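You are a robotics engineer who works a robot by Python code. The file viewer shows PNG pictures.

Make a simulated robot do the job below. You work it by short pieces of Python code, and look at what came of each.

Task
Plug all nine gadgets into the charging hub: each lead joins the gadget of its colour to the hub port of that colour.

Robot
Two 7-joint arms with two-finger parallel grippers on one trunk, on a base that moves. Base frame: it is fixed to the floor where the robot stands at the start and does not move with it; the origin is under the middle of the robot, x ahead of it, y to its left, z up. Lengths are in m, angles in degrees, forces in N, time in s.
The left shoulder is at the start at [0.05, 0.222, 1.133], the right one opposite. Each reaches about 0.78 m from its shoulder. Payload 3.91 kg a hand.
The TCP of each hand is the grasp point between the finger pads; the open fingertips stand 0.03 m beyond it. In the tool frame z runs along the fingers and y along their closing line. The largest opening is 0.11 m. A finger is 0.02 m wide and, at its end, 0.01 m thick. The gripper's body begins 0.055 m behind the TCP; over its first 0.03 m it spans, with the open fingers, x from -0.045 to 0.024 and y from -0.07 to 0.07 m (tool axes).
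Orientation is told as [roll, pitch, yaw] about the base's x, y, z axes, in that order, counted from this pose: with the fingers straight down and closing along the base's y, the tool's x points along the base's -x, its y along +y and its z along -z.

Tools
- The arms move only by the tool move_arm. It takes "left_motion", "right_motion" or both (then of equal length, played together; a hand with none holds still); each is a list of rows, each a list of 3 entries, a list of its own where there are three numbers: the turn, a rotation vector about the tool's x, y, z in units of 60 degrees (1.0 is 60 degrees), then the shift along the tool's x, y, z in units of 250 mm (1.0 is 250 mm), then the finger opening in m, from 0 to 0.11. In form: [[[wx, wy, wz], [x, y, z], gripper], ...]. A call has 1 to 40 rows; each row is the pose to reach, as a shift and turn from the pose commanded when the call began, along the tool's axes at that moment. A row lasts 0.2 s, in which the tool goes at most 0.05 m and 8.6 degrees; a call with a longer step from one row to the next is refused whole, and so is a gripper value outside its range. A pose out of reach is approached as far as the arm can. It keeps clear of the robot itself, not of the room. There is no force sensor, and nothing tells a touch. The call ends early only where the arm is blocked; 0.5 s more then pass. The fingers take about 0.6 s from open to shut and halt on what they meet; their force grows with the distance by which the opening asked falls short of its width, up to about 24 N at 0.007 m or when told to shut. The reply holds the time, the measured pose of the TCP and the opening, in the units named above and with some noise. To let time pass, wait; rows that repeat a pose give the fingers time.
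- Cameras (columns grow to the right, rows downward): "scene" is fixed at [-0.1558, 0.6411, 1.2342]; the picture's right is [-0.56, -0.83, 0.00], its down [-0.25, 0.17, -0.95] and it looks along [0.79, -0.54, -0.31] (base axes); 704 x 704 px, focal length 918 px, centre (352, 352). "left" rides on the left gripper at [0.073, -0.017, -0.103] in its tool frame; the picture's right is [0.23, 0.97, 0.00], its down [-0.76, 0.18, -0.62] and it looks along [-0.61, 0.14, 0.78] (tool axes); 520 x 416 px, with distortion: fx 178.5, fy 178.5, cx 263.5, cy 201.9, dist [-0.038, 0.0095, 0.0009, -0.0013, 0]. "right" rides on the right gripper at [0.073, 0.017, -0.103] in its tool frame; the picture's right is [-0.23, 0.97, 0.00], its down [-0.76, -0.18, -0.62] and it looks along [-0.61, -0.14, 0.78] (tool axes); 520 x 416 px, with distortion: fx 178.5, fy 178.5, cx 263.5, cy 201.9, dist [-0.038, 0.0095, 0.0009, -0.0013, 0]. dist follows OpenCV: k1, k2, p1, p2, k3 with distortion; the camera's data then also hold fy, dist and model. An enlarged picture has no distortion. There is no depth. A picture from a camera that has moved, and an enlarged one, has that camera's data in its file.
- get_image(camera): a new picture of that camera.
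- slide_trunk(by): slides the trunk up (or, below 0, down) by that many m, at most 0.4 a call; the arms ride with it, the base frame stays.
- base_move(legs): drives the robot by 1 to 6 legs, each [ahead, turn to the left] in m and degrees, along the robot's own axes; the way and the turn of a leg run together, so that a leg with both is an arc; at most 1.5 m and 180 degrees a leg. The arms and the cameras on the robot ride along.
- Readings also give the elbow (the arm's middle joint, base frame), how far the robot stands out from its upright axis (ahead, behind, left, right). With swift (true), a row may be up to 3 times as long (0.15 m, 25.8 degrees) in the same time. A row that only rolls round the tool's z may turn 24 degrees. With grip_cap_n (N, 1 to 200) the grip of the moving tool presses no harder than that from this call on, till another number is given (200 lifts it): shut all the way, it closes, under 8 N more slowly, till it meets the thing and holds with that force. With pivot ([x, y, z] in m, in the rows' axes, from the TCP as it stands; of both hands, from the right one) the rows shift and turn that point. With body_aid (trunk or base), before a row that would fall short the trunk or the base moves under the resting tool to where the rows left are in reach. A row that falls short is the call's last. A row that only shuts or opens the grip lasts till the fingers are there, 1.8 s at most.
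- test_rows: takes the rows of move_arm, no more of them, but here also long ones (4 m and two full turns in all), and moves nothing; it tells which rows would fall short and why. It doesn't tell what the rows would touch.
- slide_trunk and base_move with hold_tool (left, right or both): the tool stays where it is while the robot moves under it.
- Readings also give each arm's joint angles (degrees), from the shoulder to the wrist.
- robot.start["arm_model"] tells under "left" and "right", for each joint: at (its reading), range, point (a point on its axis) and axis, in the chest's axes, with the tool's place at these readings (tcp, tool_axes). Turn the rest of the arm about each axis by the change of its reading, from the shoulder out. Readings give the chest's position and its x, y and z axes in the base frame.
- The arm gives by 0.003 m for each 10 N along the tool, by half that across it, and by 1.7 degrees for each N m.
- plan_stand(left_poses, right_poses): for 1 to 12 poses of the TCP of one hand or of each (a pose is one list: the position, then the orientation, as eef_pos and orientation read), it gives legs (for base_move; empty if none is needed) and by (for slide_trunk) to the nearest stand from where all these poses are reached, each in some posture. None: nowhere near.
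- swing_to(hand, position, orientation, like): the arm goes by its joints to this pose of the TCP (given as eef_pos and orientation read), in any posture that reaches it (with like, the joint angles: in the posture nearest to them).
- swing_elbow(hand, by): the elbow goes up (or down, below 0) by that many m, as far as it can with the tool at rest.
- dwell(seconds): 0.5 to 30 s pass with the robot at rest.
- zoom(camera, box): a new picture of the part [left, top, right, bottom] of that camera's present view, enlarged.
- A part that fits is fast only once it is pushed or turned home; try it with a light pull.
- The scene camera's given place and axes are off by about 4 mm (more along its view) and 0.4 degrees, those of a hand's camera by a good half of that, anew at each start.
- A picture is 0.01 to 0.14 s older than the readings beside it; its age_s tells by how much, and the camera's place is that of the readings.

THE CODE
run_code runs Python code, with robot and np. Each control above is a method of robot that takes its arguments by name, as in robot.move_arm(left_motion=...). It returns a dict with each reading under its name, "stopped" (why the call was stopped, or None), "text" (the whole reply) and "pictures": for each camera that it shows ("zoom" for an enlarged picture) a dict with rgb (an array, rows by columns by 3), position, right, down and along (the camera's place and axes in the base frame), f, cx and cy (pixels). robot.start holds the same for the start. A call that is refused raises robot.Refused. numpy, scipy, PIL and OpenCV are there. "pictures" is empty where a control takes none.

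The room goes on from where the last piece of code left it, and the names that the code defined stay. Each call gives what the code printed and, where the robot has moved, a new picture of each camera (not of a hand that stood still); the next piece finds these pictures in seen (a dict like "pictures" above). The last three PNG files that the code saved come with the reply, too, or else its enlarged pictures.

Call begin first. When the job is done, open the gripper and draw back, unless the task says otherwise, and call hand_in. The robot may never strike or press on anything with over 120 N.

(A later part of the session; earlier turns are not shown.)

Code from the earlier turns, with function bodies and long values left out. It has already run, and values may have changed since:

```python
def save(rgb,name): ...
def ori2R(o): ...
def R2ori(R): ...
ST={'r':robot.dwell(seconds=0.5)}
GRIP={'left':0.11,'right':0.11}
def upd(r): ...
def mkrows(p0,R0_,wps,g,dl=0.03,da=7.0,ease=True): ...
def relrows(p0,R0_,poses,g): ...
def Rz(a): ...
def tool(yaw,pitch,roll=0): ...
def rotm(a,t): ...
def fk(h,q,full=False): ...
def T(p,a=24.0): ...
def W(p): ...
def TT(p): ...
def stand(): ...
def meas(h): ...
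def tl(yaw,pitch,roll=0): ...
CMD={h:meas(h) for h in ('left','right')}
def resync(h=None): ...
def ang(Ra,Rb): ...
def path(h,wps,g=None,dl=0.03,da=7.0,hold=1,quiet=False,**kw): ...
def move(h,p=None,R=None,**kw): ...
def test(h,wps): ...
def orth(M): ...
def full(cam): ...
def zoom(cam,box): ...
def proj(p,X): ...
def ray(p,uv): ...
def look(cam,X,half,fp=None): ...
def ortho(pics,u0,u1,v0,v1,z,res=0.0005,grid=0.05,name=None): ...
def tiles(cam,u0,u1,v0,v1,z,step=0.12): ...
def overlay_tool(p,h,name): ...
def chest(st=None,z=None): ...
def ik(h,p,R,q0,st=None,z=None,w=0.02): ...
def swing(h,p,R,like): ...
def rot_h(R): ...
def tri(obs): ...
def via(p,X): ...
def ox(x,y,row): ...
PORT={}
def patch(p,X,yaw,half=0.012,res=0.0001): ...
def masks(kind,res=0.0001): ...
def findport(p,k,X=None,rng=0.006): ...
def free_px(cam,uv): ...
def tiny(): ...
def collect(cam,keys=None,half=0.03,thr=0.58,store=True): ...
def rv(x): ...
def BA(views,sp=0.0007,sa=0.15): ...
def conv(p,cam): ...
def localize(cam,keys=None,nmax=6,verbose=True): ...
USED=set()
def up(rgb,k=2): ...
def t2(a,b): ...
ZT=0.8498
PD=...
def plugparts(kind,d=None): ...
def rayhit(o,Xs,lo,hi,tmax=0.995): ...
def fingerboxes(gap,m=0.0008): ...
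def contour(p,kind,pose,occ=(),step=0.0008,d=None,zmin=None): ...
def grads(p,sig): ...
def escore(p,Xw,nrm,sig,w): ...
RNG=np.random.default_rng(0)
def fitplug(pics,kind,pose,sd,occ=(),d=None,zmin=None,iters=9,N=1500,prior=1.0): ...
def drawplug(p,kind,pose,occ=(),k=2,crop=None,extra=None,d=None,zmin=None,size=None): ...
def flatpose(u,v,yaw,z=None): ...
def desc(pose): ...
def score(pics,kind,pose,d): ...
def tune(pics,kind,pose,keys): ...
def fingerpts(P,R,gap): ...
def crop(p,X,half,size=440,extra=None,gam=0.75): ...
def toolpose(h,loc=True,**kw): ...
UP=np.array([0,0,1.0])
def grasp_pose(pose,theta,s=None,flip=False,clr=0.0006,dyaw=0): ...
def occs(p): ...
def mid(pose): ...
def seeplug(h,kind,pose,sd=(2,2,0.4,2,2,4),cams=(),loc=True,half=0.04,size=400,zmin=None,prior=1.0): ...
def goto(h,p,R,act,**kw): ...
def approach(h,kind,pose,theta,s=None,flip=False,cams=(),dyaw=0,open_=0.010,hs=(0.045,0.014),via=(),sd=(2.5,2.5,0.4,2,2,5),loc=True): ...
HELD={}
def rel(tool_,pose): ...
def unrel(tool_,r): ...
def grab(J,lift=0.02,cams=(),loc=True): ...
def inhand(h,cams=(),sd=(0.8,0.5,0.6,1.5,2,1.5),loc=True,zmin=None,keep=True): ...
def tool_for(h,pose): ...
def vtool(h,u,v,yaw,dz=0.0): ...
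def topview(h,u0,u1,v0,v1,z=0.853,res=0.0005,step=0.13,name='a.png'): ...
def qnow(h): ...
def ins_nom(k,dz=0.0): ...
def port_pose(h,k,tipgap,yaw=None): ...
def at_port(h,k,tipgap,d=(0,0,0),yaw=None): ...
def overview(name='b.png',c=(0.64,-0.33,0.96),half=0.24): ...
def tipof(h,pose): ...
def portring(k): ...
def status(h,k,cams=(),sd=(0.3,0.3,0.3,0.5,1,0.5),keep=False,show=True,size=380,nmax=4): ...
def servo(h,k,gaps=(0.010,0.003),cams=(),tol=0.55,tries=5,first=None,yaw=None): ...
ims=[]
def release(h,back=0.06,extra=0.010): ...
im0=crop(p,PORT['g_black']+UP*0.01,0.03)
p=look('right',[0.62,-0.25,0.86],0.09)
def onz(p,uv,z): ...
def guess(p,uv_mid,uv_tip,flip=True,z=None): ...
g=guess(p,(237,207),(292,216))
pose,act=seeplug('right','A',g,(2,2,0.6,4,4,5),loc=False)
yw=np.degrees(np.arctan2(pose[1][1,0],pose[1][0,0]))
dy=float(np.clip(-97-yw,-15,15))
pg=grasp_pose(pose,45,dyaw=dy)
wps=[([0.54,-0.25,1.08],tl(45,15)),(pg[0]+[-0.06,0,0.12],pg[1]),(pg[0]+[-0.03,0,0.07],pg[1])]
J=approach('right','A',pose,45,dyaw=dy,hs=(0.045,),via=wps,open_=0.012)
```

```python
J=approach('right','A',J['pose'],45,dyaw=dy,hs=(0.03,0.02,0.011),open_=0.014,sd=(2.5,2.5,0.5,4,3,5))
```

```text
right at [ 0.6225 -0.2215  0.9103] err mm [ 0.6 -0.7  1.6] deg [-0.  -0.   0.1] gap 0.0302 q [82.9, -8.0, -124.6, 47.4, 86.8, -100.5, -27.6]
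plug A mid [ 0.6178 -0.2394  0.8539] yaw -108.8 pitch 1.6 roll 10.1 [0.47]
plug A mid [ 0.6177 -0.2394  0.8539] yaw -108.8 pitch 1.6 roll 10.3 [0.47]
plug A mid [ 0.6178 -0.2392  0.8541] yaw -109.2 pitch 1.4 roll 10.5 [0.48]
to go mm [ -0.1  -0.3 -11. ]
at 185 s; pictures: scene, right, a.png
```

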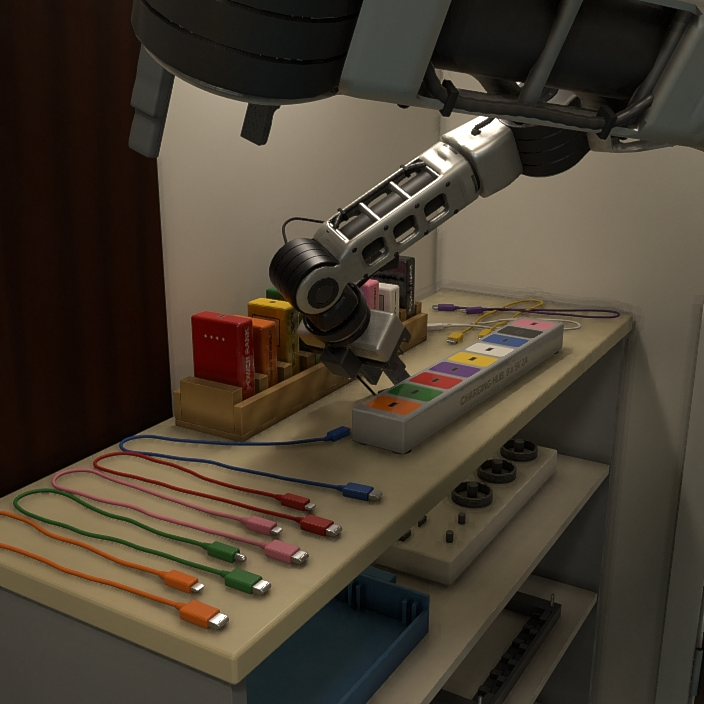

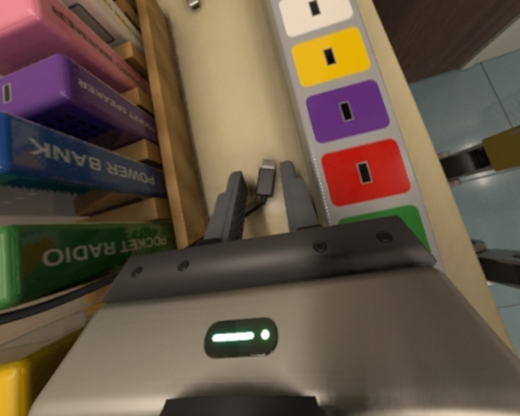

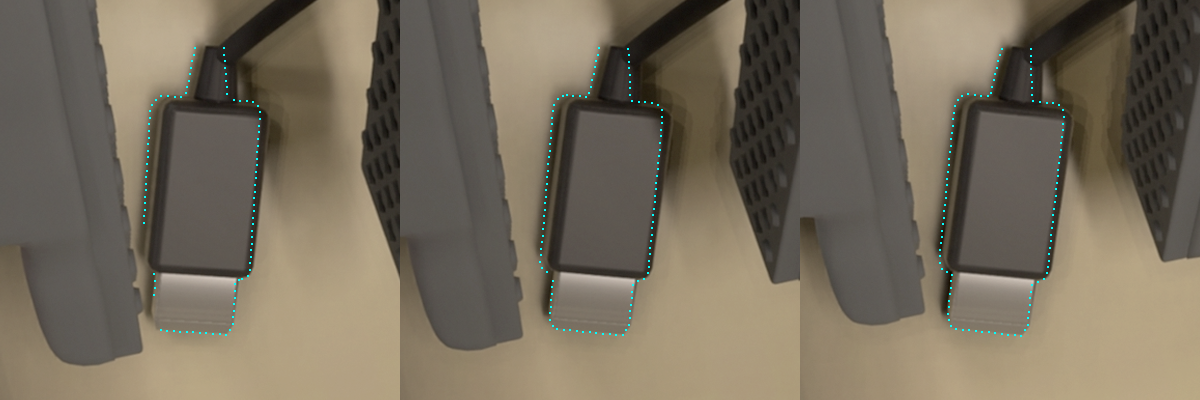

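```python
def flatten(pose):
    m=pose[0]-pose[1][:,0]*0.013;return flatpose(m[0],m[1],np.degrees(np.arctan2(pose[1][1,0],pose[1][0,0])))
J['pose']=flatten(J['pose']);J['p']=J['p']+[0.0008,0,0];GRIP['right']=0.027
grab(J,0.04,cams=('scene',));overview();
```

```text
down: meas-goal mm [-0.1 -1.7 -0.6]
gap 0.0149
cam-goal mm [-0.5  0.6 -1. ]
gap 0.0149
plug A mid [ 0.6191 -0.2424  0.8938] yaw -96.0 pitch -0.4 roll 0.3 [0.62, 0.79]
in hand: front [ 7.81  0.58 41.14] change [1.92 0.58 1.52] axis [0.713 0.02  0.701] turn [-0.6  0.5  1. ]
at 189 s; pictures: scene, right, a.png, b.png
```

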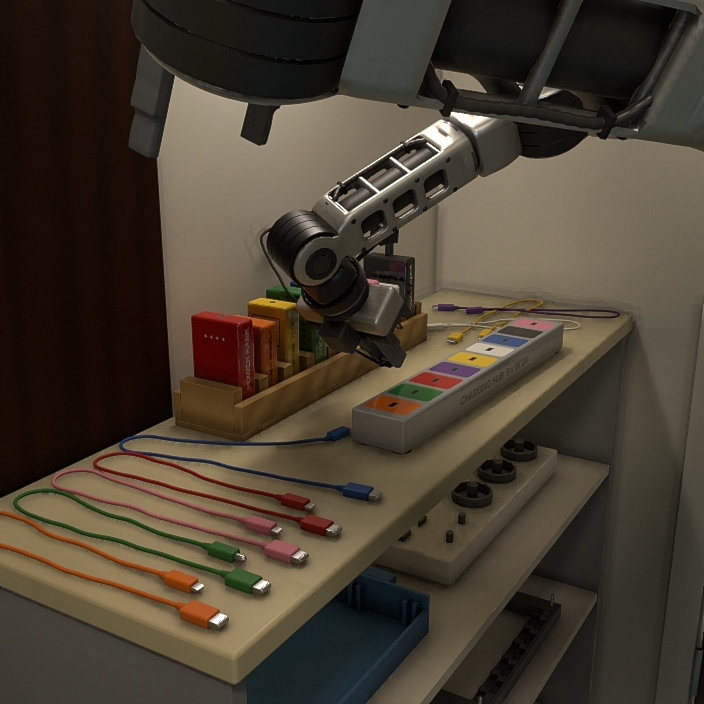

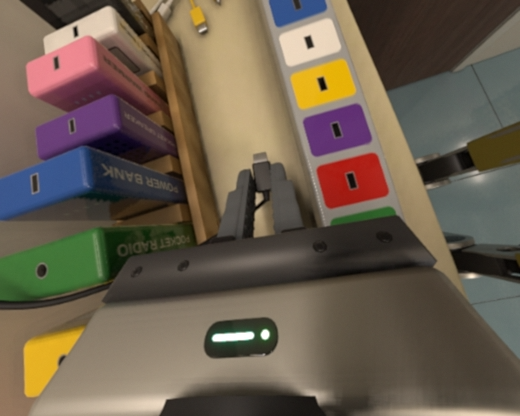

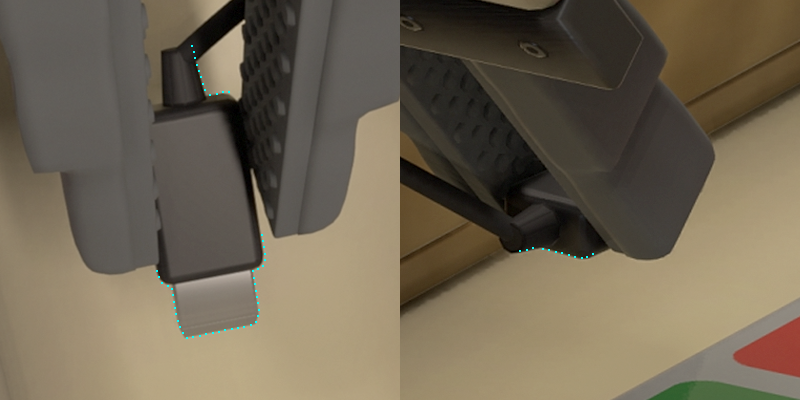

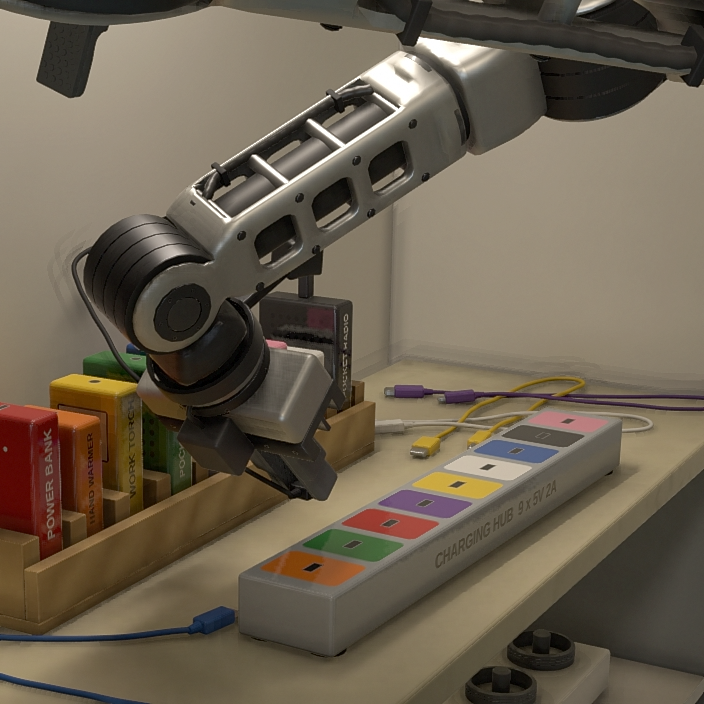

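```python
wps=[([0.57,-0.24,0.98],CMD['right'][1]),([0.54,-0.31,1.02],tl(45,5)),([0.52,-0.40,1.0],tl(5,-40)),at_port('right','h_black',0.03)]
print(test('right',wps))
path('right',wps,dl=0.02,da=5,hold=3)
pose,act=inhand('right',('scene',),sd=(1,0.6,1,1.5,2.5,1.5));overview();
```

```text
every row is in reach
right at [ 0.5167 -0.4506  0.9621] err mm [-1.5 -1.5 -0.7] deg [-0.06  0.47  0.19] gap 0.0149 q [86.0, 89.7, -117.3, 134.8, 18.3, -48.5, 77.5]
plug A mid [ 0.5402 -0.4507  0.9418] yaw -143.0 pitch 89.3 roll 39.5 [0.51, 0.57]
in hand: front [ 7.95  0.56 41.06] change [ 0.14 -0.03 -0.08] axis [0.717 0.013 0.697] turn [0.8 0.3 0.2]
at 197 s; pictures: scene, right, a.png, b.png
```

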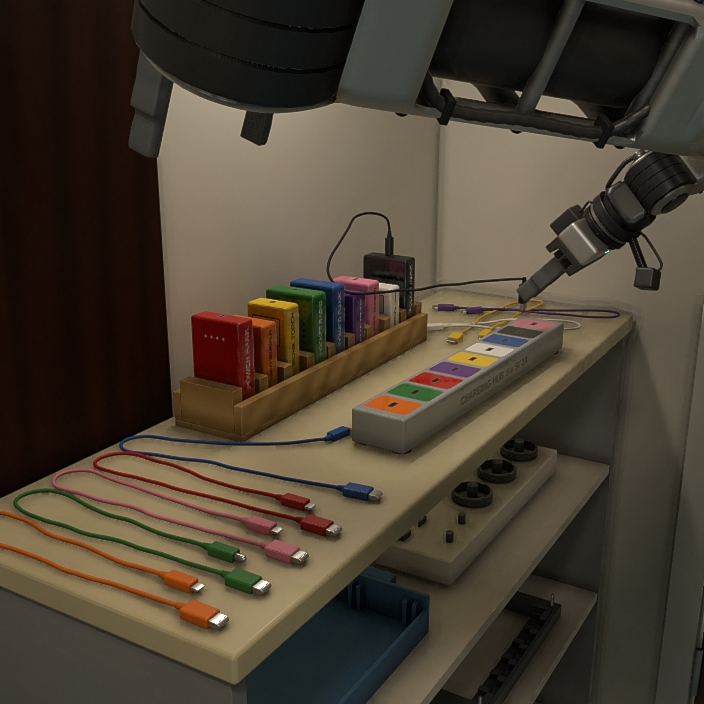

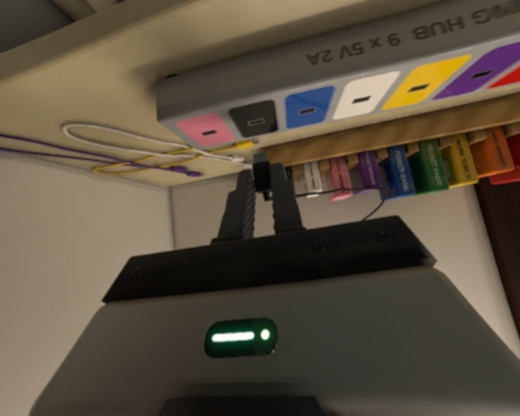

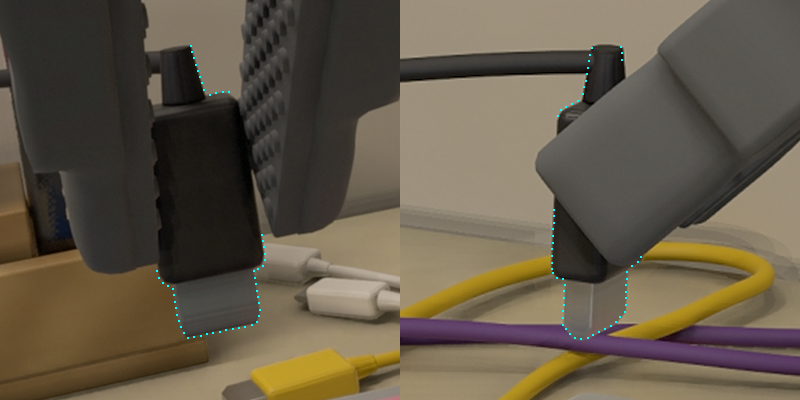

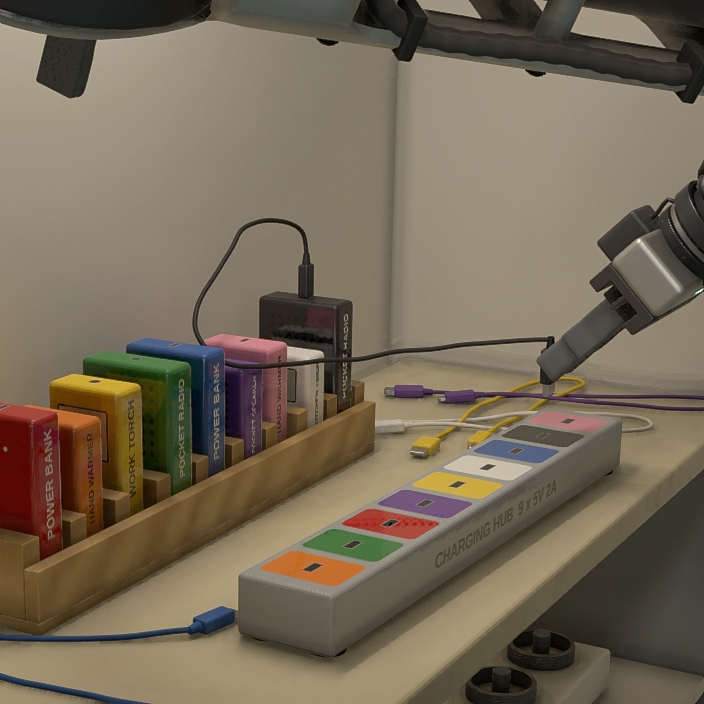

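```python
def push(h,k,S_,cams=(),maxlag=0.0105):
    pose,act=S_;USED.add(k);tl0=PD[HELD[h]['kind']]['tl'];off=act[0]-CMD[h][0];ims=[ST['im']]
    gap=tipof(h,pose)[2]-PORT[k][2]
    move(h,CMD[h][0]-UP*(gap+0.0045),dl=0.002,hold=2,quiet=True);pose,act=status(h,k,cams,sd=(0.5,0.3,0.3,0.5,1.5,0.5));ims.append(ST['im'])
    e=tipof(h,pose)-PORT[k]
    if e[2]>-0.0013 or np.abs(e[:2]).max()>0.0013:
        print('NOT ENTERED');save(np.vstack(ims),'a.png');return None
    for i in range(7):
        lag=(act[0]-CMD[h][0]-off)[2];fr=pose[0][2]-PORT[k][2];print('  lag %.1f front %.2f'%(lag*1000,fr*1000))
        if (fr<0.0001 and lag>0.0065) or lag>maxlag: break
        d=float(np.clip(max(fr+0.0004+0.007-lag,0.0015),0.0015,0.0045))
        move(h,CMD[h][0]-UP*d,dl=0.0015,hold=2,quiet=True);pose,act=status(h,k,cams,sd=(0.5,0.3,0.3,0.5,1.5,0.5))
    ims[1]=ST['im'];save(np.vstack(ims),'a.png');ST['off']=off
    return pose,act
S_=servo('right','h_black',cams=('scene',),first=(pose,act))
if S_ and np.abs((tipof('right',S_[0])-PORT['h_black'])[:2]).max()<0.0008: S2=push('right','h_black',S_,('scene',))
```

```text
tip-port [2.46 0.14 9.17] front [ 2.41  0.15 18.17] rot [-0.  -0.3 -0.1] fit moved [0.1 0.  0. ] [0.59, 0.7]
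tip-port [0.54 0.11 3.87] front [ 0.46  0.17 12.87] rot [-0.3 -0.5 -0.3] fit moved [ 0.  -0.1  0. ] [0.52, 0.64]
tip-port [ 0.09  0.46 -2.49] front [-0.    0.49  6.51] rot [-0.2 -0.6 -0.1] fit moved [ 0.2 -0.  -0. ] [0.57, 0.67]
  lag 2.0 front 6.51
tip-port [ 0.09  0.18 -4.96] front [-0.05  0.21  4.04] rot [-0.2 -0.9 -0.1] fit moved [ 0.1 -0.  -0. ] [0.58, 0.67]
  lag 3.9 front 4.04
tip-port [ 0.26  0.19 -9.41] front [ 0.09  0.19 -0.41] rot [ 0.  -1.1 -0. ] fit moved [ 0.1  0.  -0.1] [0.66, 0.69]
  lag 4.0 front -0.41
tip-port [ 0.25  0.24 -9.45] front [ 0.    0.27 -0.45] rot [-0.2 -1.6 -0.3] fit moved [ 0.2  0.  -0.1] [0.67, 0.69]
  lag 6.7 front -0.45
at 203 s; pictures: scene, right, a.png
```

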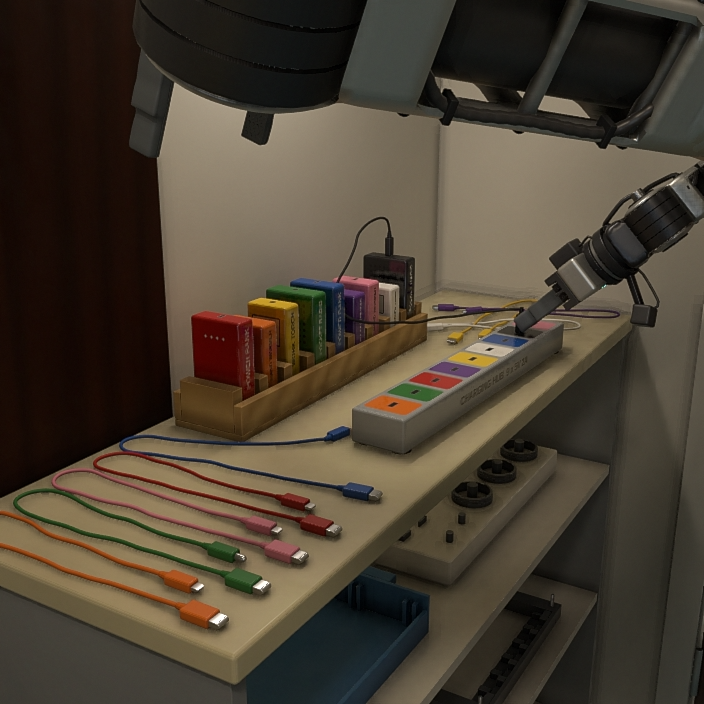

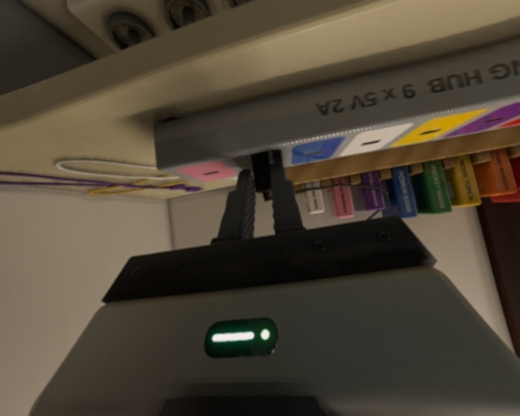

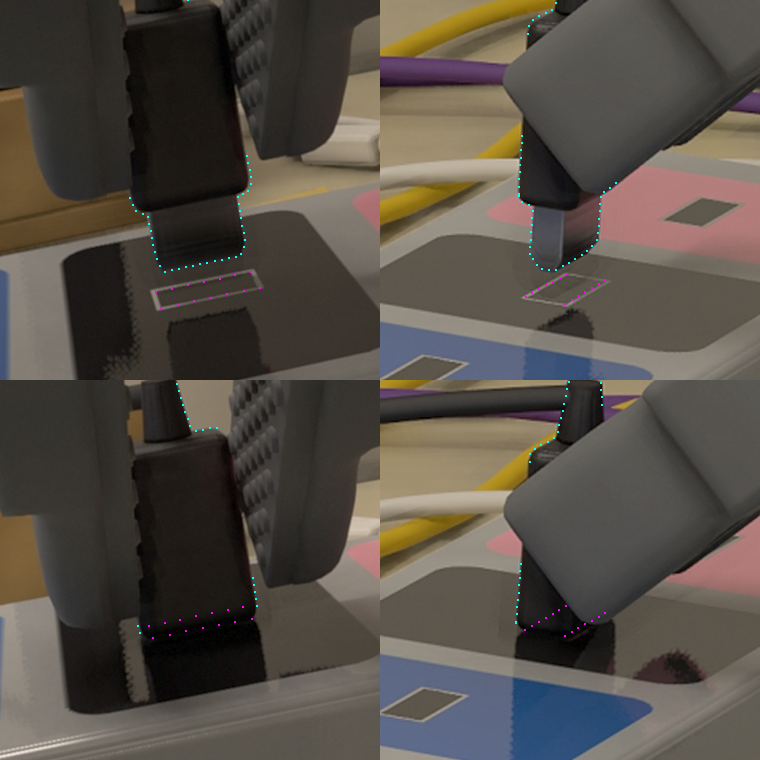

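```python
def pulltest(h,k,S2,cams=(),pull=0.002):
    pose,act=S2;lag=(act[0]-CMD[h][0]-ST['off'])[2]
    move(h,CMD[h][0]+UP*(lag+pull),dl=0.002,hold=2,quiet=True);p2,a2=status(h,k,cams,size=330);im=ST['im']
    print('pull: plug rose %.2f, lag %.1f'%((p2[0][2]-pose[0][2])*1000,(a2[0]-CMD[h][0]-ST['off'])[2]*1000))
    move(h,CMD[h][0]-UP*(pull+0.004),dl=0.002,hold=1,quiet=True);move(h,CMD[h][0]+UP*0.0035,dl=0.002,hold=1,quiet=True)
    return im
def seated(k,cam='scene',size=330):
    X=PORT[k]+UP*0.012;return crop(look(cam,X,0.05 if cam=='scene' else 0.04),X,0.028,size)
im=pulltest('right','h_black',S2,('scene',))
release('right',0.05)
save(np.hstack([im,seated('h_black'),seated('h_black','right')]),'a.png')
move('right',[0.52,-0.42,1.10],tl(0,-30));move('right',[0.58,-0.40,1.13],tl(0,-10),g=0.11);localize('right',nmax=8);overview();
```

```text
tip-port [ 0.15  0.2  -9.42] front [ 0.09  0.18 -0.42] rot [ 0.1 -0.3 -0.1] fit moved [ 0.1  0.  -0.1] [0.67, 0.69]
pull: plug rose 0.03, lag -1.5
right at [ 0.5206 -0.4201  1.0993] err mm [ 0.6 -0.1 -0.7] deg [0.09 0.2  0.35] gap 0.0259 q [97.5, 83.5, -87.3, 133.9, 74.5, -77.7, 51.8]
right at [ 0.5825 -0.3998  1.1322] err mm [2.5 0.2 2.2] deg [0.1  0.   0.42] gap 0.1096 q [104.5, 60.7, -90.2, 104.8, 93.1, -93.1, 43.9]
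loc right [ 1.4  0.1 -0.4] [-0.03  0.01  0.11] {'h_blue': 0.01, 'h_white': 0.01, 'h_yellow': 0.04, 'h_pink': 0.03, 'h_purple': 0.0, 'g_pink': 0.02, 'g_white': 0.06, 'h_red': 0.02}
at 213 s; pictures: scene, right, a.png, b.png
```

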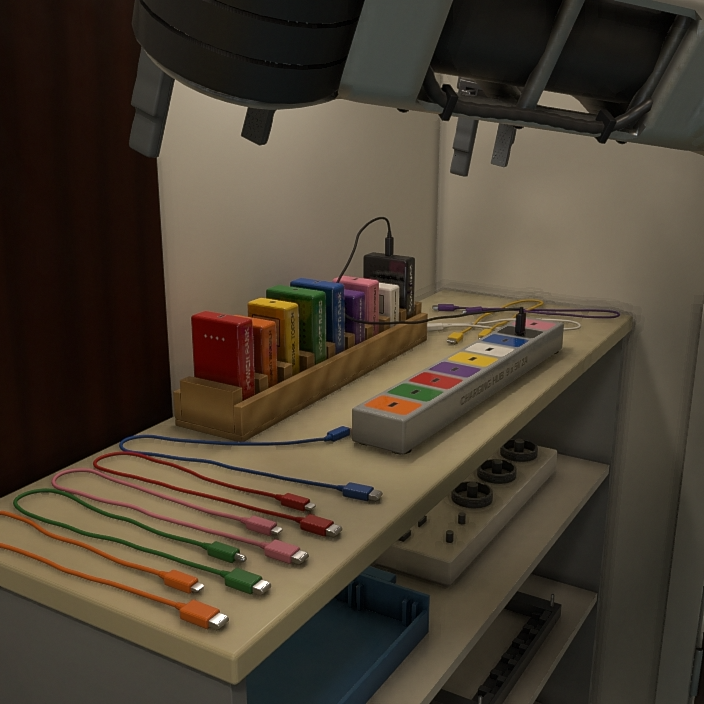

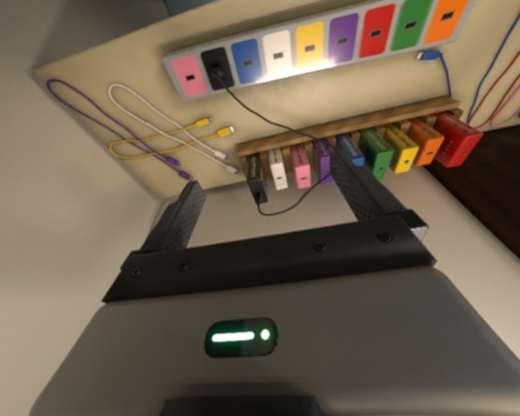

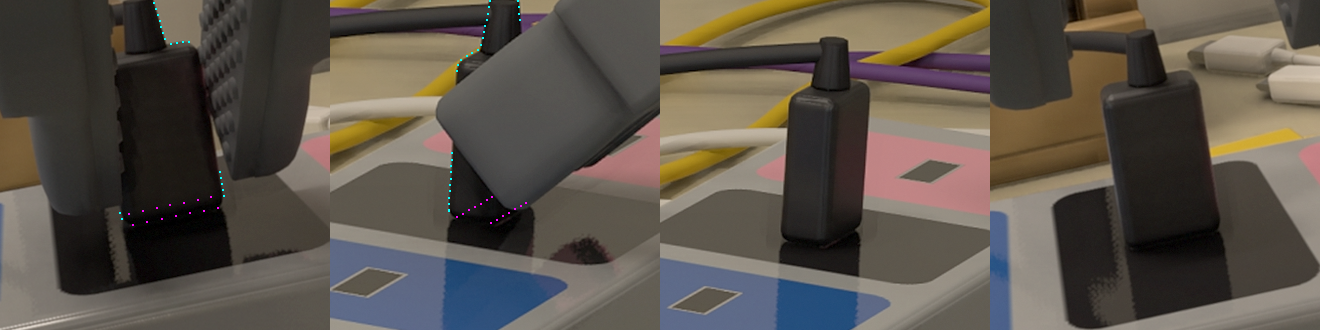

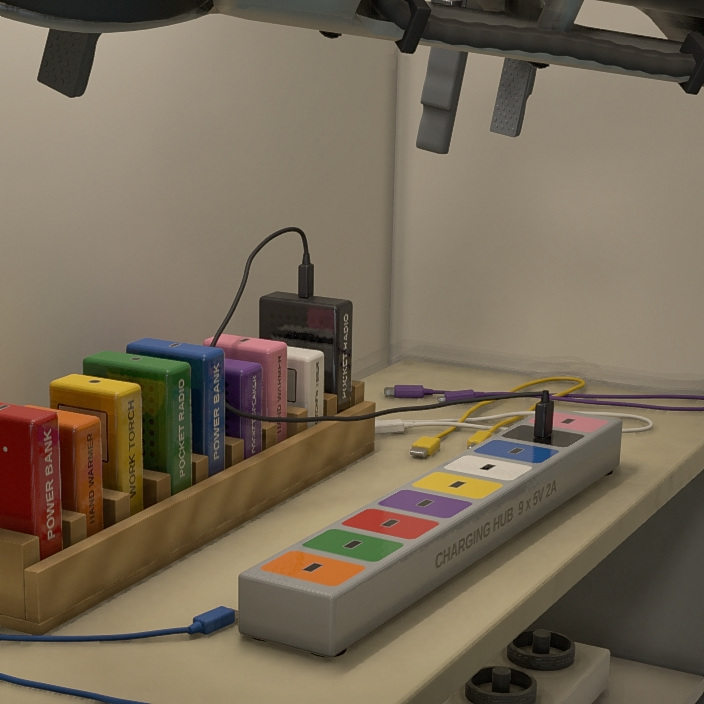

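```python
DONE={'g_black','h_black'}
for hd in (20,30,40):
    st=np.array([0.129,-0.116,hd]);print(hd)
    for n,(p,R) in dict(S=grasp_pose(flatpose(0.605,-0.11,255),45),A=grasp_pose(flatpose(0.515,0.0,187),45),gb=ins_nom('g_blue'),hb=ins_nom('h_blue')).items(): print(n,ik('right',p,R,[90,25,-110,80,85,-85,40],st=st,z=1.2))
move('left',[0.52,0.13,1.32],tl(0,-35),quiet=True);move('right',[0.54,-0.38,1.13],tl(0,-10),quiet=True)
def base(legs,hold=None):
    old={h:meas(h) for h in CMD}
    r=upd(robot.base_move(legs=legs,**({'hold_tool':hold} if hold else {})));resync();print('stand',stand(),r['stands out'],'q',r['left_joint angles'],r['right_joint angles'])
    if hold: print('held tool moved',{h:((meas(h)[0]-old[h][0])*1000).round(1) for h in CMD if hold in(h,'both')})
    return r
base([[0,25]])
move('right',[0.58,-0.10,1.08],tl(25,-5));localize('right');topview('right',0.47,0.80,-0.22,0.14);
```

```text
20
S (array([  78.,    0., -114.,   45.,   91., -110.,   -9.]), 0.0, array([ 0.519, -0.193,  1.132]))
A (array([  71.,    4.,  -94.,   42.,  116., -101.,   52.]), 0.0, array([ 0.517, -0.211,  1.102]))
gb (array([  89.,   69., -102.,  120.,   38.,  -69.,   84.]), 0.0, array([ 0.464, -0.518,  1.194]))
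hb (array([  95.,  120., -138.,  142.,    2.,  -46.,   81.]), 11.5, array([ 0.216, -0.603,  1.173]))
30
S (array([  81.,   18., -114.,   64.,   95., -107.,    2.]), 0.0, array([ 0.566, -0.205,  1.147]))
A (array([ 73.,  22., -97.,  62., 122., -93.,  58.]), 0.0, array([ 0.564, -0.232,  1.113]))
gb (array([  92.,   86., -106.,  127.,   36.,  -69.,   85.]), 0.0, array([ 0.467, -0.519,  1.196]))
hb (array([  94.,  145., -137.,  142.,    5.,  -35.,   68.]), 15.3, array([ 0.171, -0.558,  1.171]))
40
S (array([  83.,   34., -116.,   77.,   98., -104.,    9.]), 0.0, array([ 0.602, -0.207,  1.159]))
A (array([  74.,   39., -101.,   76.,  125.,  -85.,   61.]), 0.0, array([ 0.6  , -0.236,  1.13 ]))
gb (array([  95.,  105., -109.,  134.,   34.,  -69.,   81.]), 0.0, array([ 0.454, -0.515,  1.188]))
hb (array([  68.,  145., -137.,  142.,  -31.,  -33.,  115.]), 8.9, array([ 0.255, -0.538,  1.273]))
stand [ 0.1299 -0.1152 23.8   ] [0.447, 0.293, 0.534, 0.544] q [118.5, 58.3, -67.9, 115.8, 94.5, -106.4, 57.6] [105.0, 63.9, -88.5, 115.6, 94.5, -94.4, 51.6]
right at [ 0.5776 -0.1015  1.0797] err mm [-2.4 -1.5 -0.3] deg [-0.13  0.05 -0.11] gap 0.1096 q [98.4, 46.5, -91.8, 112.6, 92.5, -89.8, 64.8]
loc right [1.  1.4 0.3] [ 0.04 -0.03 -0.07] {'h_orange': 0.06, 'h_red': 0.02, 'g_red': 0.03, 'g_yellow': 0.05, 'g_orange': 0.07, 'h_purple': 0.0}
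at 218 s; pictures: scene, right, left, a.png
```

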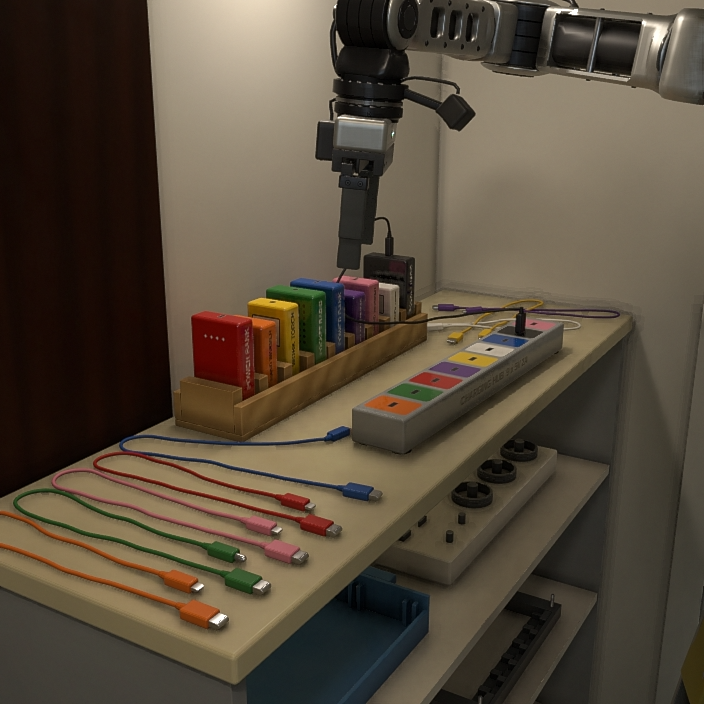

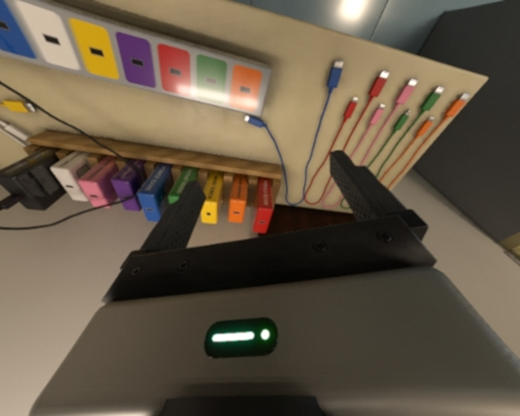

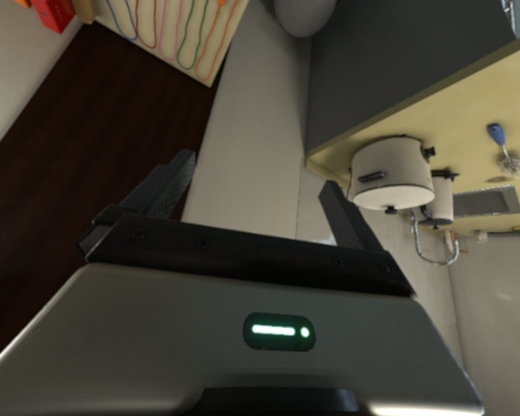

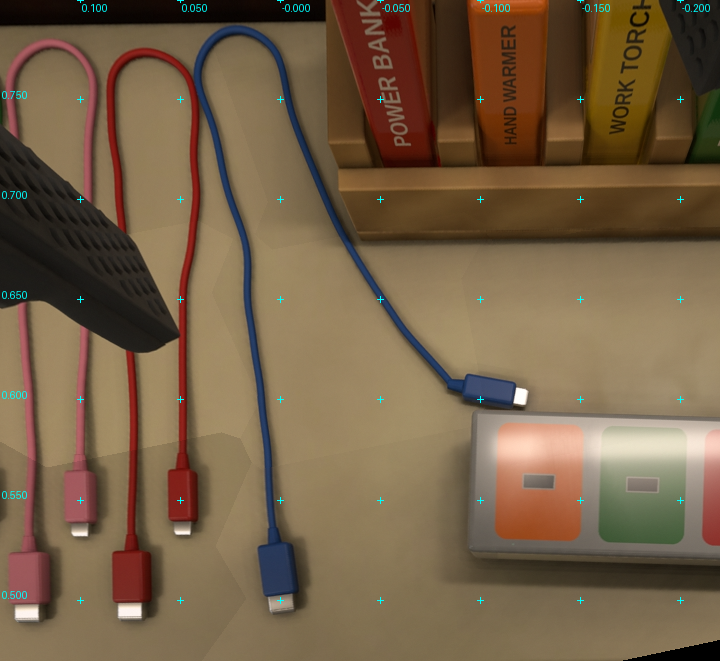

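```python
J=approach('right','C',flatpose(0.604,-0.105,-101),0,s=0.029,open_=0.007,hs=(0.06,0.042),via=[([0.60,-0.09,1.02],tl(79,0))])
p=look('scene',[0.60,-0.09,0.89],0.06);save(p['rgb'],'b.png')
```

```text
right at [ 0.6047 -0.0888  0.9414] err mm [-2.4  0.5  1. ] deg [ 0.14  0.18 -0.1 ] gap 0.0192 q [84.5, 40.6, -99.6, 99.0, 83.9, -77.6, 4.2]
plug C mid [ 0.6043 -0.104   0.8535] yaw -100.6 pitch -2.6 roll -0.7 [0.59]
plug C mid [ 0.6043 -0.1041  0.8534] yaw -100.6 pitch -3.6 roll -1.0 [0.6]
to go mm [ -1.4   0.7 -42.5]
at 222 s; pictures: scene, right, a.png, b.png
```

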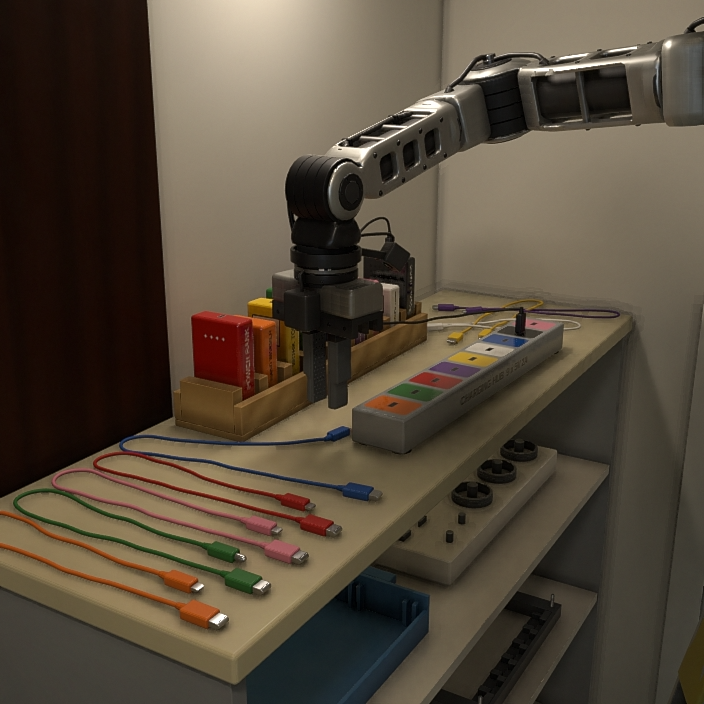

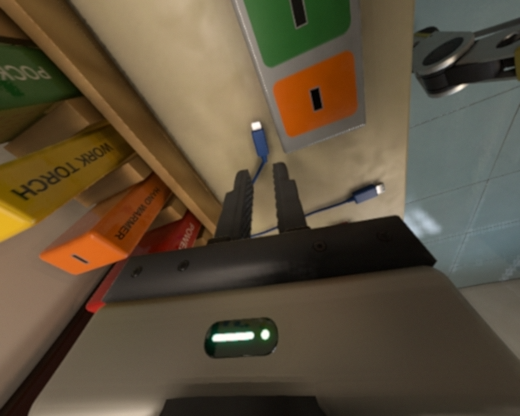

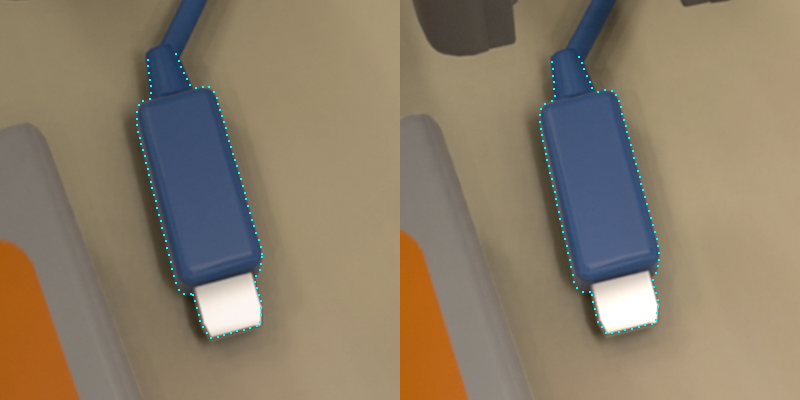

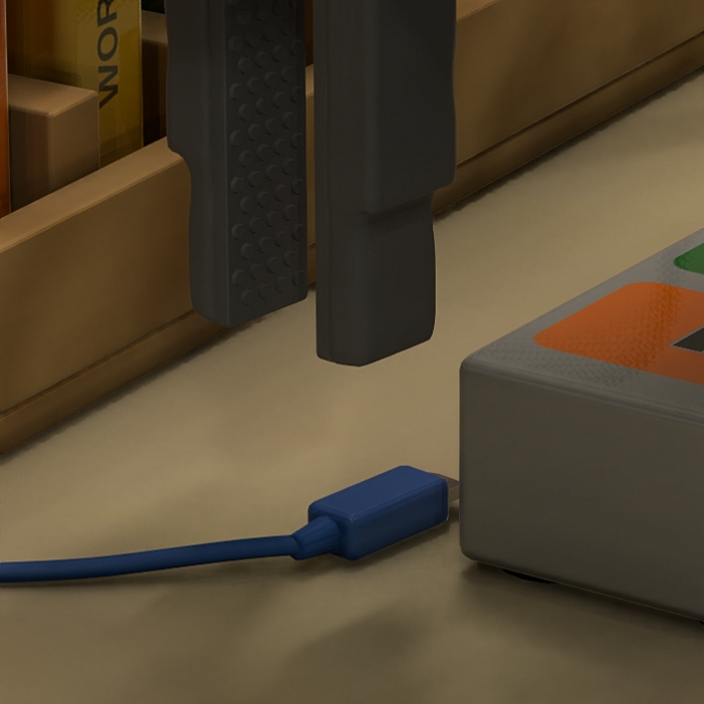

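```python
J['pose']=flatten(J['pose']);J['p']=J['p']+[0.0007,0.0005,0]
grab(J,0.008)
def putdown(h,wps,extra=0.007,up_=0.05):
    path(h,wps,dl=0.015,hold=1);H=HELD.pop(h);move(h,g=PD[H['kind']]['W']+extra,hold=3,quiet=True);move(h,CMD[h][0]+UP*up_,dl=0.015,quiet=True)
putdown('right',[vtool('right',0.602,-0.07,250,0.008),vtool('right',0.575,-0.045,212,0.008),vtool('right',0.575,-0.045,212,0.001)])
pose,act=seeplug('right','C',flatpose(0.575,-0.045,212),(3,3,0.4,1,1,8));save(ST['im'],'a.png')
```

```text
down: meas-goal mm [ 0.1 -0.2  0.2]
gap 0.0112
cam-goal mm [1.2 0.1 1.3]
gap 0.0112
plug C mid [ 0.6032 -0.1046  0.86  ] yaw -99.5 pitch -1.4 roll -0.8 [0.67]
in hand: front [29.98 -0.27 27.58] change [ 0.   -0.27 -0.29] axis [ 0.999 -0.022 -0.027] turn [-0.5  1.5 -1.3]
right at [ 0.5868 -0.0377  0.8826] err mm [-2.6 -1.7  1.2] deg [0.08 0.05 0.  ] gap 0.0112 q [76.0, 29.6, -99.1, 89.9, 77.4, -74.2, 54.6]
plug C mid [ 0.5735 -0.0464  0.8536] yaw -145.8 pitch -0.4 roll 0.3 [0.49]
at 231 s; pictures: scene, right, a.png
```

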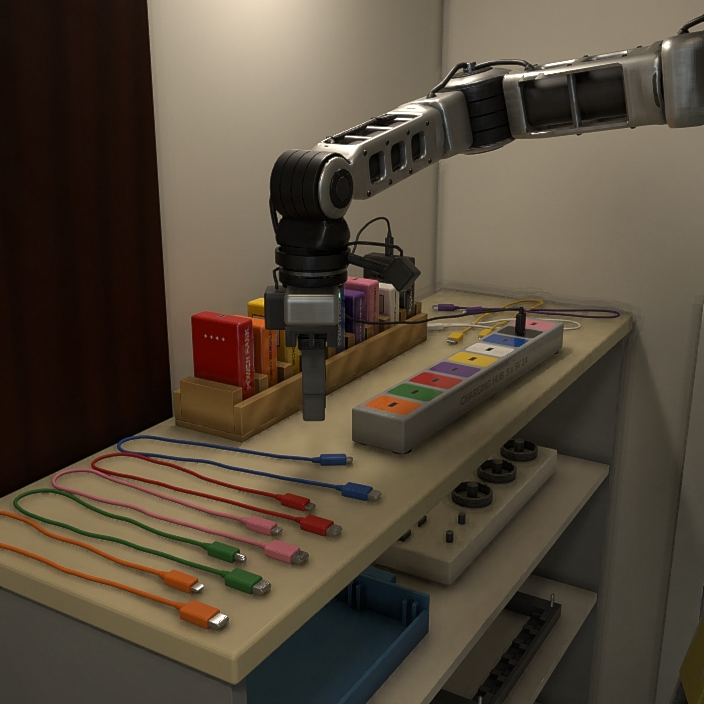

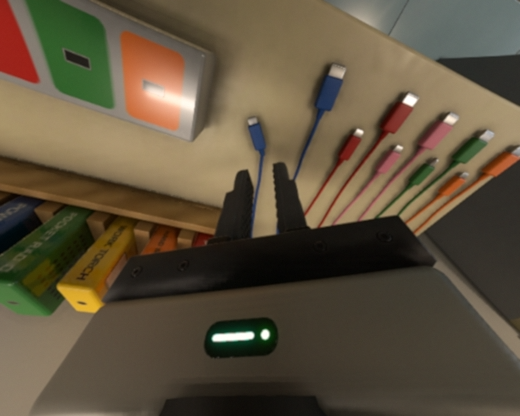

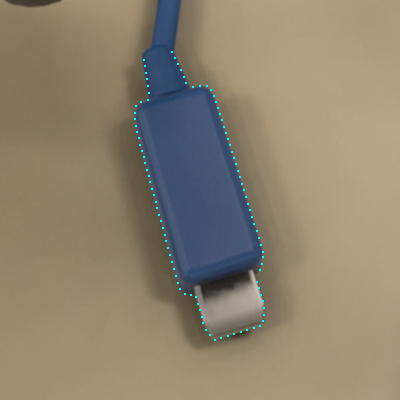

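```python
def boxpts(lo,hi,st=0.008):
    g=[np.linspace(a,b,int(np.ceil((b-a)/st))+1) for a,b in zip(lo,hi)];P=np.array(np.meshgrid(*g)).reshape(3,-1).T
    return P[((P==lo)|(P==hi)).any(1)]
def handpts(h,gap):
    d={}
    d['finger']=np.vstack([boxpts(np.array(lo),np.array(hi),0.005) for lo,hi in fingerboxes(gap,0)[:4]])
    w=max(0.056,gap/2+0.016)
    d['body']=np.vstack([boxpts(np.array([-0.024,-w,-0.105]),np.array([0.024,w,-0.055])),boxpts(np.array([-0.045,-0.025,-0.098]),np.array([-0.024,0.025,-0.056]))])
    a=np.linspace(0,2*np.pi,24,endpoint=False)
    d['flange']=np.vstack([np.c_[0.036*np.cos(a),0.036*np.sin(a),np.full(24,z)] for z in np.arange(-0.17,-0.104,0.008)])
    s=RNG.normal(size=(400,3));s/=np.linalg.norm(s,axis=1)[:,None];d['wrist']=s*0.056+[0,0,-0.19]
    d['cam']=s[:150]*0.021+[0.083,0.019*(1 if h=='right' else -1),-0.115]
    return d
GH=dict(red=0.036,orange=0.029,yellow=0.031,green=0.037,blue=0.036,purple=0.035,pink=0.029,white=0.036,black=0.037)
def obstacles():
    O={}
    for n,hd in GH.items(): c=PORT['g_'+n];O[n]=(0.85,np.array([c[0],c[1],(c[2]+ZT)/2]),np.array([hd,0.0145,(c[2]-ZT)/2]))
    O['rack']=(0.85,np.array([0.7302,-0.2533,ZT+0.018]),np.array([0.048,0.218,0.018]))
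    O['rack2']=(0.85,np.array([0.7302,-0.2533,ZT+0.028]),np.array([0.037,0.218,0.028]))
    c=PORT['h_yellow'];O['hub']=(-1.8,np.array([c[0],c[1],ZT+0.02]),np.array([0.034,0.215,0.02]))
    for k in DONE: O['plug '+k]=(0,PORT[k]+UP*0.017,np.array([0.0045,0.008,0.017]))
    O['backwall']=(0,np.array([1.305,0,1]),np.array([0.5,2,1]));O['rightwall']=(0,np.array([0.5,-1.258,1]),np.array([2,0.5,1]))
    O['top']=(0,np.array([0.63,-0.25,ZT-0.015]),np.array([0.165,0.502,0.015]))
    return O
def clear(h,wps,gap=None,start=True,show=0.012,skip=()):
    hp=handpts(h,GRIP[h] if gap is None else gap);O=obstacles();best={}
    wps=[(np.array(p,float),R) for p,R in wps]
    poses=mkrows(*(CMD[h] if start else wps[0]),wps,0,0.008,3)
    for i,(p,R) in enumerate(poses):
        for part,q in hp.items():
            Xw=q@R.T+p
            for n,(yw,c,hf) in O.items():
                if (part=='finger' and n=='top') or n in skip: continue
                e=np.abs((Xw-c)@Rz(yw))-hf;dd=(np.linalg.norm(np.maximum(e,0),axis=1)+np.minimum(e.max(1),0)).min()
                if dd<best.get((part,n),(9,))[0]: best[(part,n)]=(dd,i/len(poses))
    s={k:(round(float(v[0])*1000,1),round(v[1],2)) for k,v in best.items() if v[0]<show};m=min(v[0] for v in best.values())
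    print('clearance min %.1f mm'%(m*1000),s);return m
def safe(h,wps,gap=None,need=0.002,**kw):
    t=test(h,wps);ok=t.startswith('every');
    if not ok: print(t)
    return clear(h,wps,gap,**kw)>need and ok
pose=flatten(pose);pg=grasp_pose(pose,45)
wps=[(pg[0]+UP*0.09,tl(34,20)),(pg[0]+UP*0.045,pg[1])]
if safe('right',wps+[pg],0.022):
    J=approach('right','C',pose,45,via=wps[:1],cams=('scene',),hs=(0.04,0.012))
    if J: J['pose']=flatten(J['pose']);grab(J,0.03,cams=('scene',))
```

```text
clearance min 14.5 mm {}
right at [ 0.586  -0.036   0.9192] err mm [-3.3 -0.4  0.5] deg [0.   0.37 0.4 ] gap 0.0221 q [73.9, 0.5, -97.2, 28.7, 103.2, -115.2, 19.6]
plug C mid [ 0.5732 -0.0465  0.8539] yaw -145.5 pitch 0.2 roll 0.8 [0.53, 0.64]
plug C mid [ 0.5732 -0.0465  0.8539] yaw -145.7 pitch 0.1 roll 0.4 [0.51, 0.62]
to go mm [ -0.8  -1.1 -12.4]
time_s: 234.7
left_eef_pos: [0.2478, 0.4025, 1.319]
left_orientation: [-0.1, -34.8, 47.7]
left_finger_gap: 0.11
left_joint angles: [118.7, 58.1, -67.9, 115.5, 94.5, -106.6, 57.5]
left_elbow: [-0.0496, 0.4091, 1.3144]
right_eef_pos: [0.5514, 0.2045, 0.8849]
right_orientation: [0.2, 45.1, 58.0]
right_finger_gap: 0.0221
right_joint angles: [70.9, -8.5, -110.1, 9.8, 110.5, -113.0, 8.8]
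right_elbow: [0.4993, 0.0787, 1.1197]
right hand out of reach, approached as far as the arm can: row 3 (row 3: joint 6 at its end (1 is at the shoulder); short by 0.006 m and 0.0 degrees)
right joints allow a turn about the tool's z of: [160.0, -180.0]
trunk travel left (down, up): [-0.466, 0.016]
robot x, y, heading: [0.1654, -0.0524, 47.8]
stands out: [0.64, 0.293, 0.533, 0.293]
chest position: [0.1621, -0.0528, 1.2217]
chest axes: [[0.673, 0.7397, 0.0], [-0.7397, 0.673, 0.0001], [0.0001, 0.0, 1.0]]
at 235 s; pictures: scene, right, a.png
```

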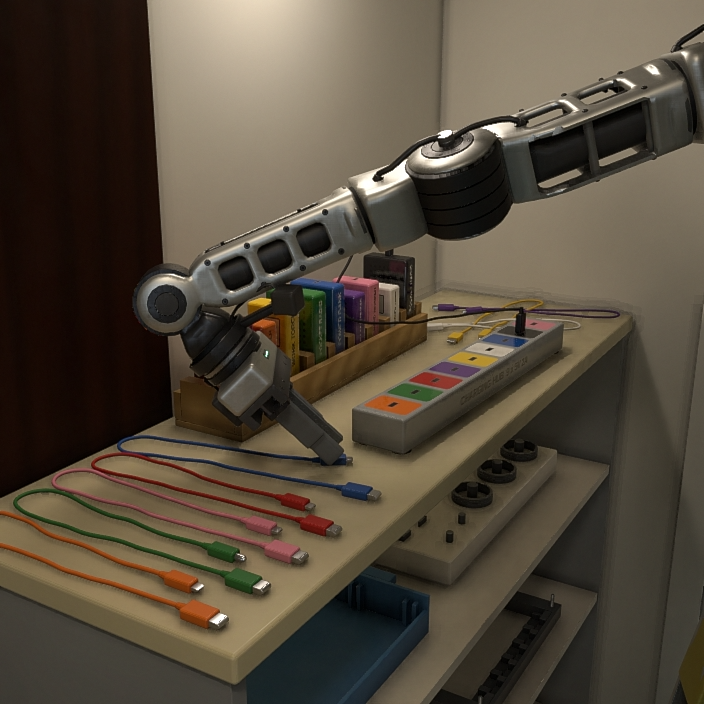

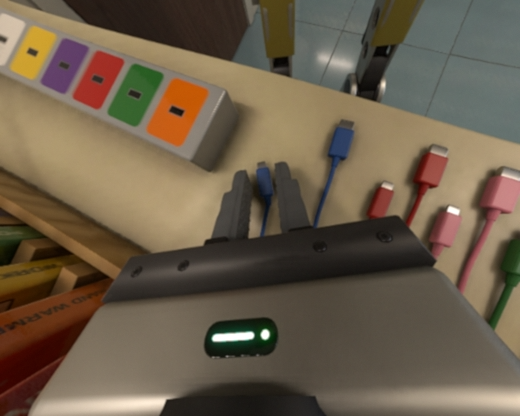

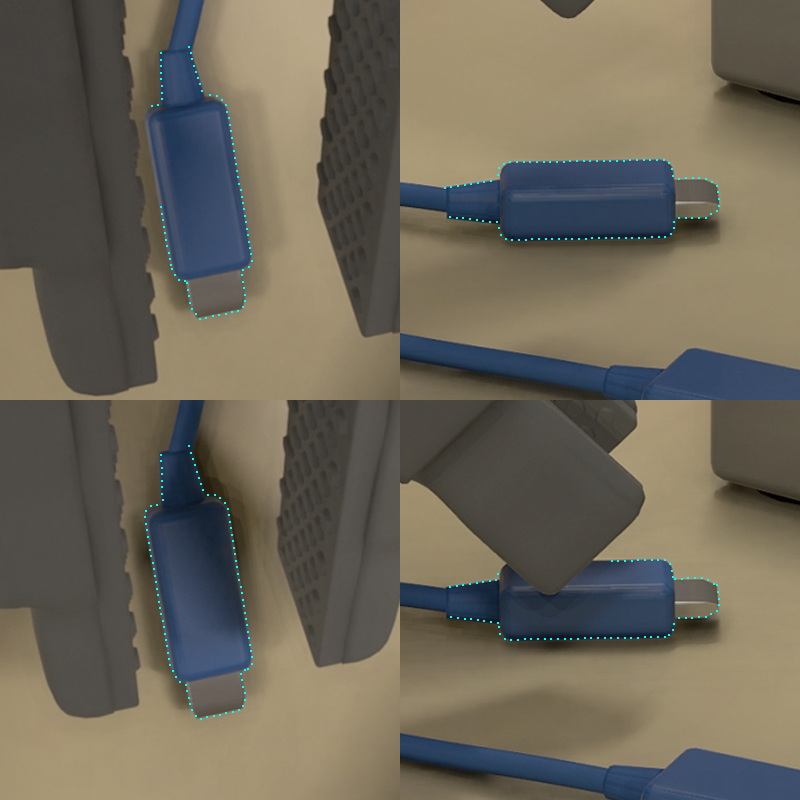

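```python
move('right',CMD['right'][0]+[-0.02,-0.012,0.05],tl(34,38),dl=0.015,quiet=True);move('right',[0.55,-0.12,1.06],tl(25,10),quiet=True)
def trunk(z):
    r=upd(robot.slide_trunk(by=round(z-ST['r']['chest position'][2],4)));resync();print('chest',r['chest position'])
trunk(1.19);base([[0,13]])
pose=flatten(J['pose']);pg=grasp_pose(pose,45)
print(ik('right',*pg,qnow('right')))
wps=[(pg[0]+UP*0.09,tl(34,25)),(pg[0]+UP*0.045,pg[1])]
if safe('right',wps+[pg],0.022):
    J=approach('right','C',pose,45,via=wps[:1],cams=('scene',),hs=(0.04,0.012))
    if J: J['pose']=flatten(J['pose']);grab(J,0.03,cams=('scene',))
```

```text
chest [0.1631, -0.052, 1.1918]
stand [ 0.1271 -0.1147 36.5   ] [0.468, 0.293, 0.534, 0.485] q [118.4, 58.2, -67.7, 115.6, 94.5, -106.6, 57.5] [101.9, 45.7, -100.1, 109.4, 105.8, -90.6, 60.8]
(array([  77.,   27., -104.,   57.,  115., -105.,   32.]), 0.0, array([ 0.583, -0.199,  1.125]))
clearance min 14.7 mm {}
right at [ 0.5893 -0.0356  0.9175] err mm [ 0.3  0.2 -1.2] deg [ 0.12  0.2  -0.05] gap 0.0221 q [81.8, 29.5, -104.7, 62.7, 118.2, -107.4, 35.2]
plug C mid [ 0.5731 -0.0462  0.854 ] yaw -145.5 pitch 0.2 roll 0.8 [0.44, 0.59]
plug C mid [ 0.5732 -0.0465  0.8539] yaw -145.7 pitch 0.1 roll 0.0 [0.44, 0.59]
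to go mm [ -0.6  -0.3 -12.4]
down: meas-goal mm [ 0.5 -0.2  0.7]
gap 0.0111
cam-goal mm [ 0.6  0.3 -0.4]
gap 0.0111
plug C mid [ 0.5722 -0.0454  0.8846] yaw -145.9 pitch 0.2 roll -0.1 [0.52, 0.62]
in hand: front [ 6.13  0.41 40.87] change [0.16 0.41 0.36] axis [0.708 0.005 0.706] turn [-0.1 -0.1  0.4]
at 247 s; pictures: scene, right, left, a.png
```

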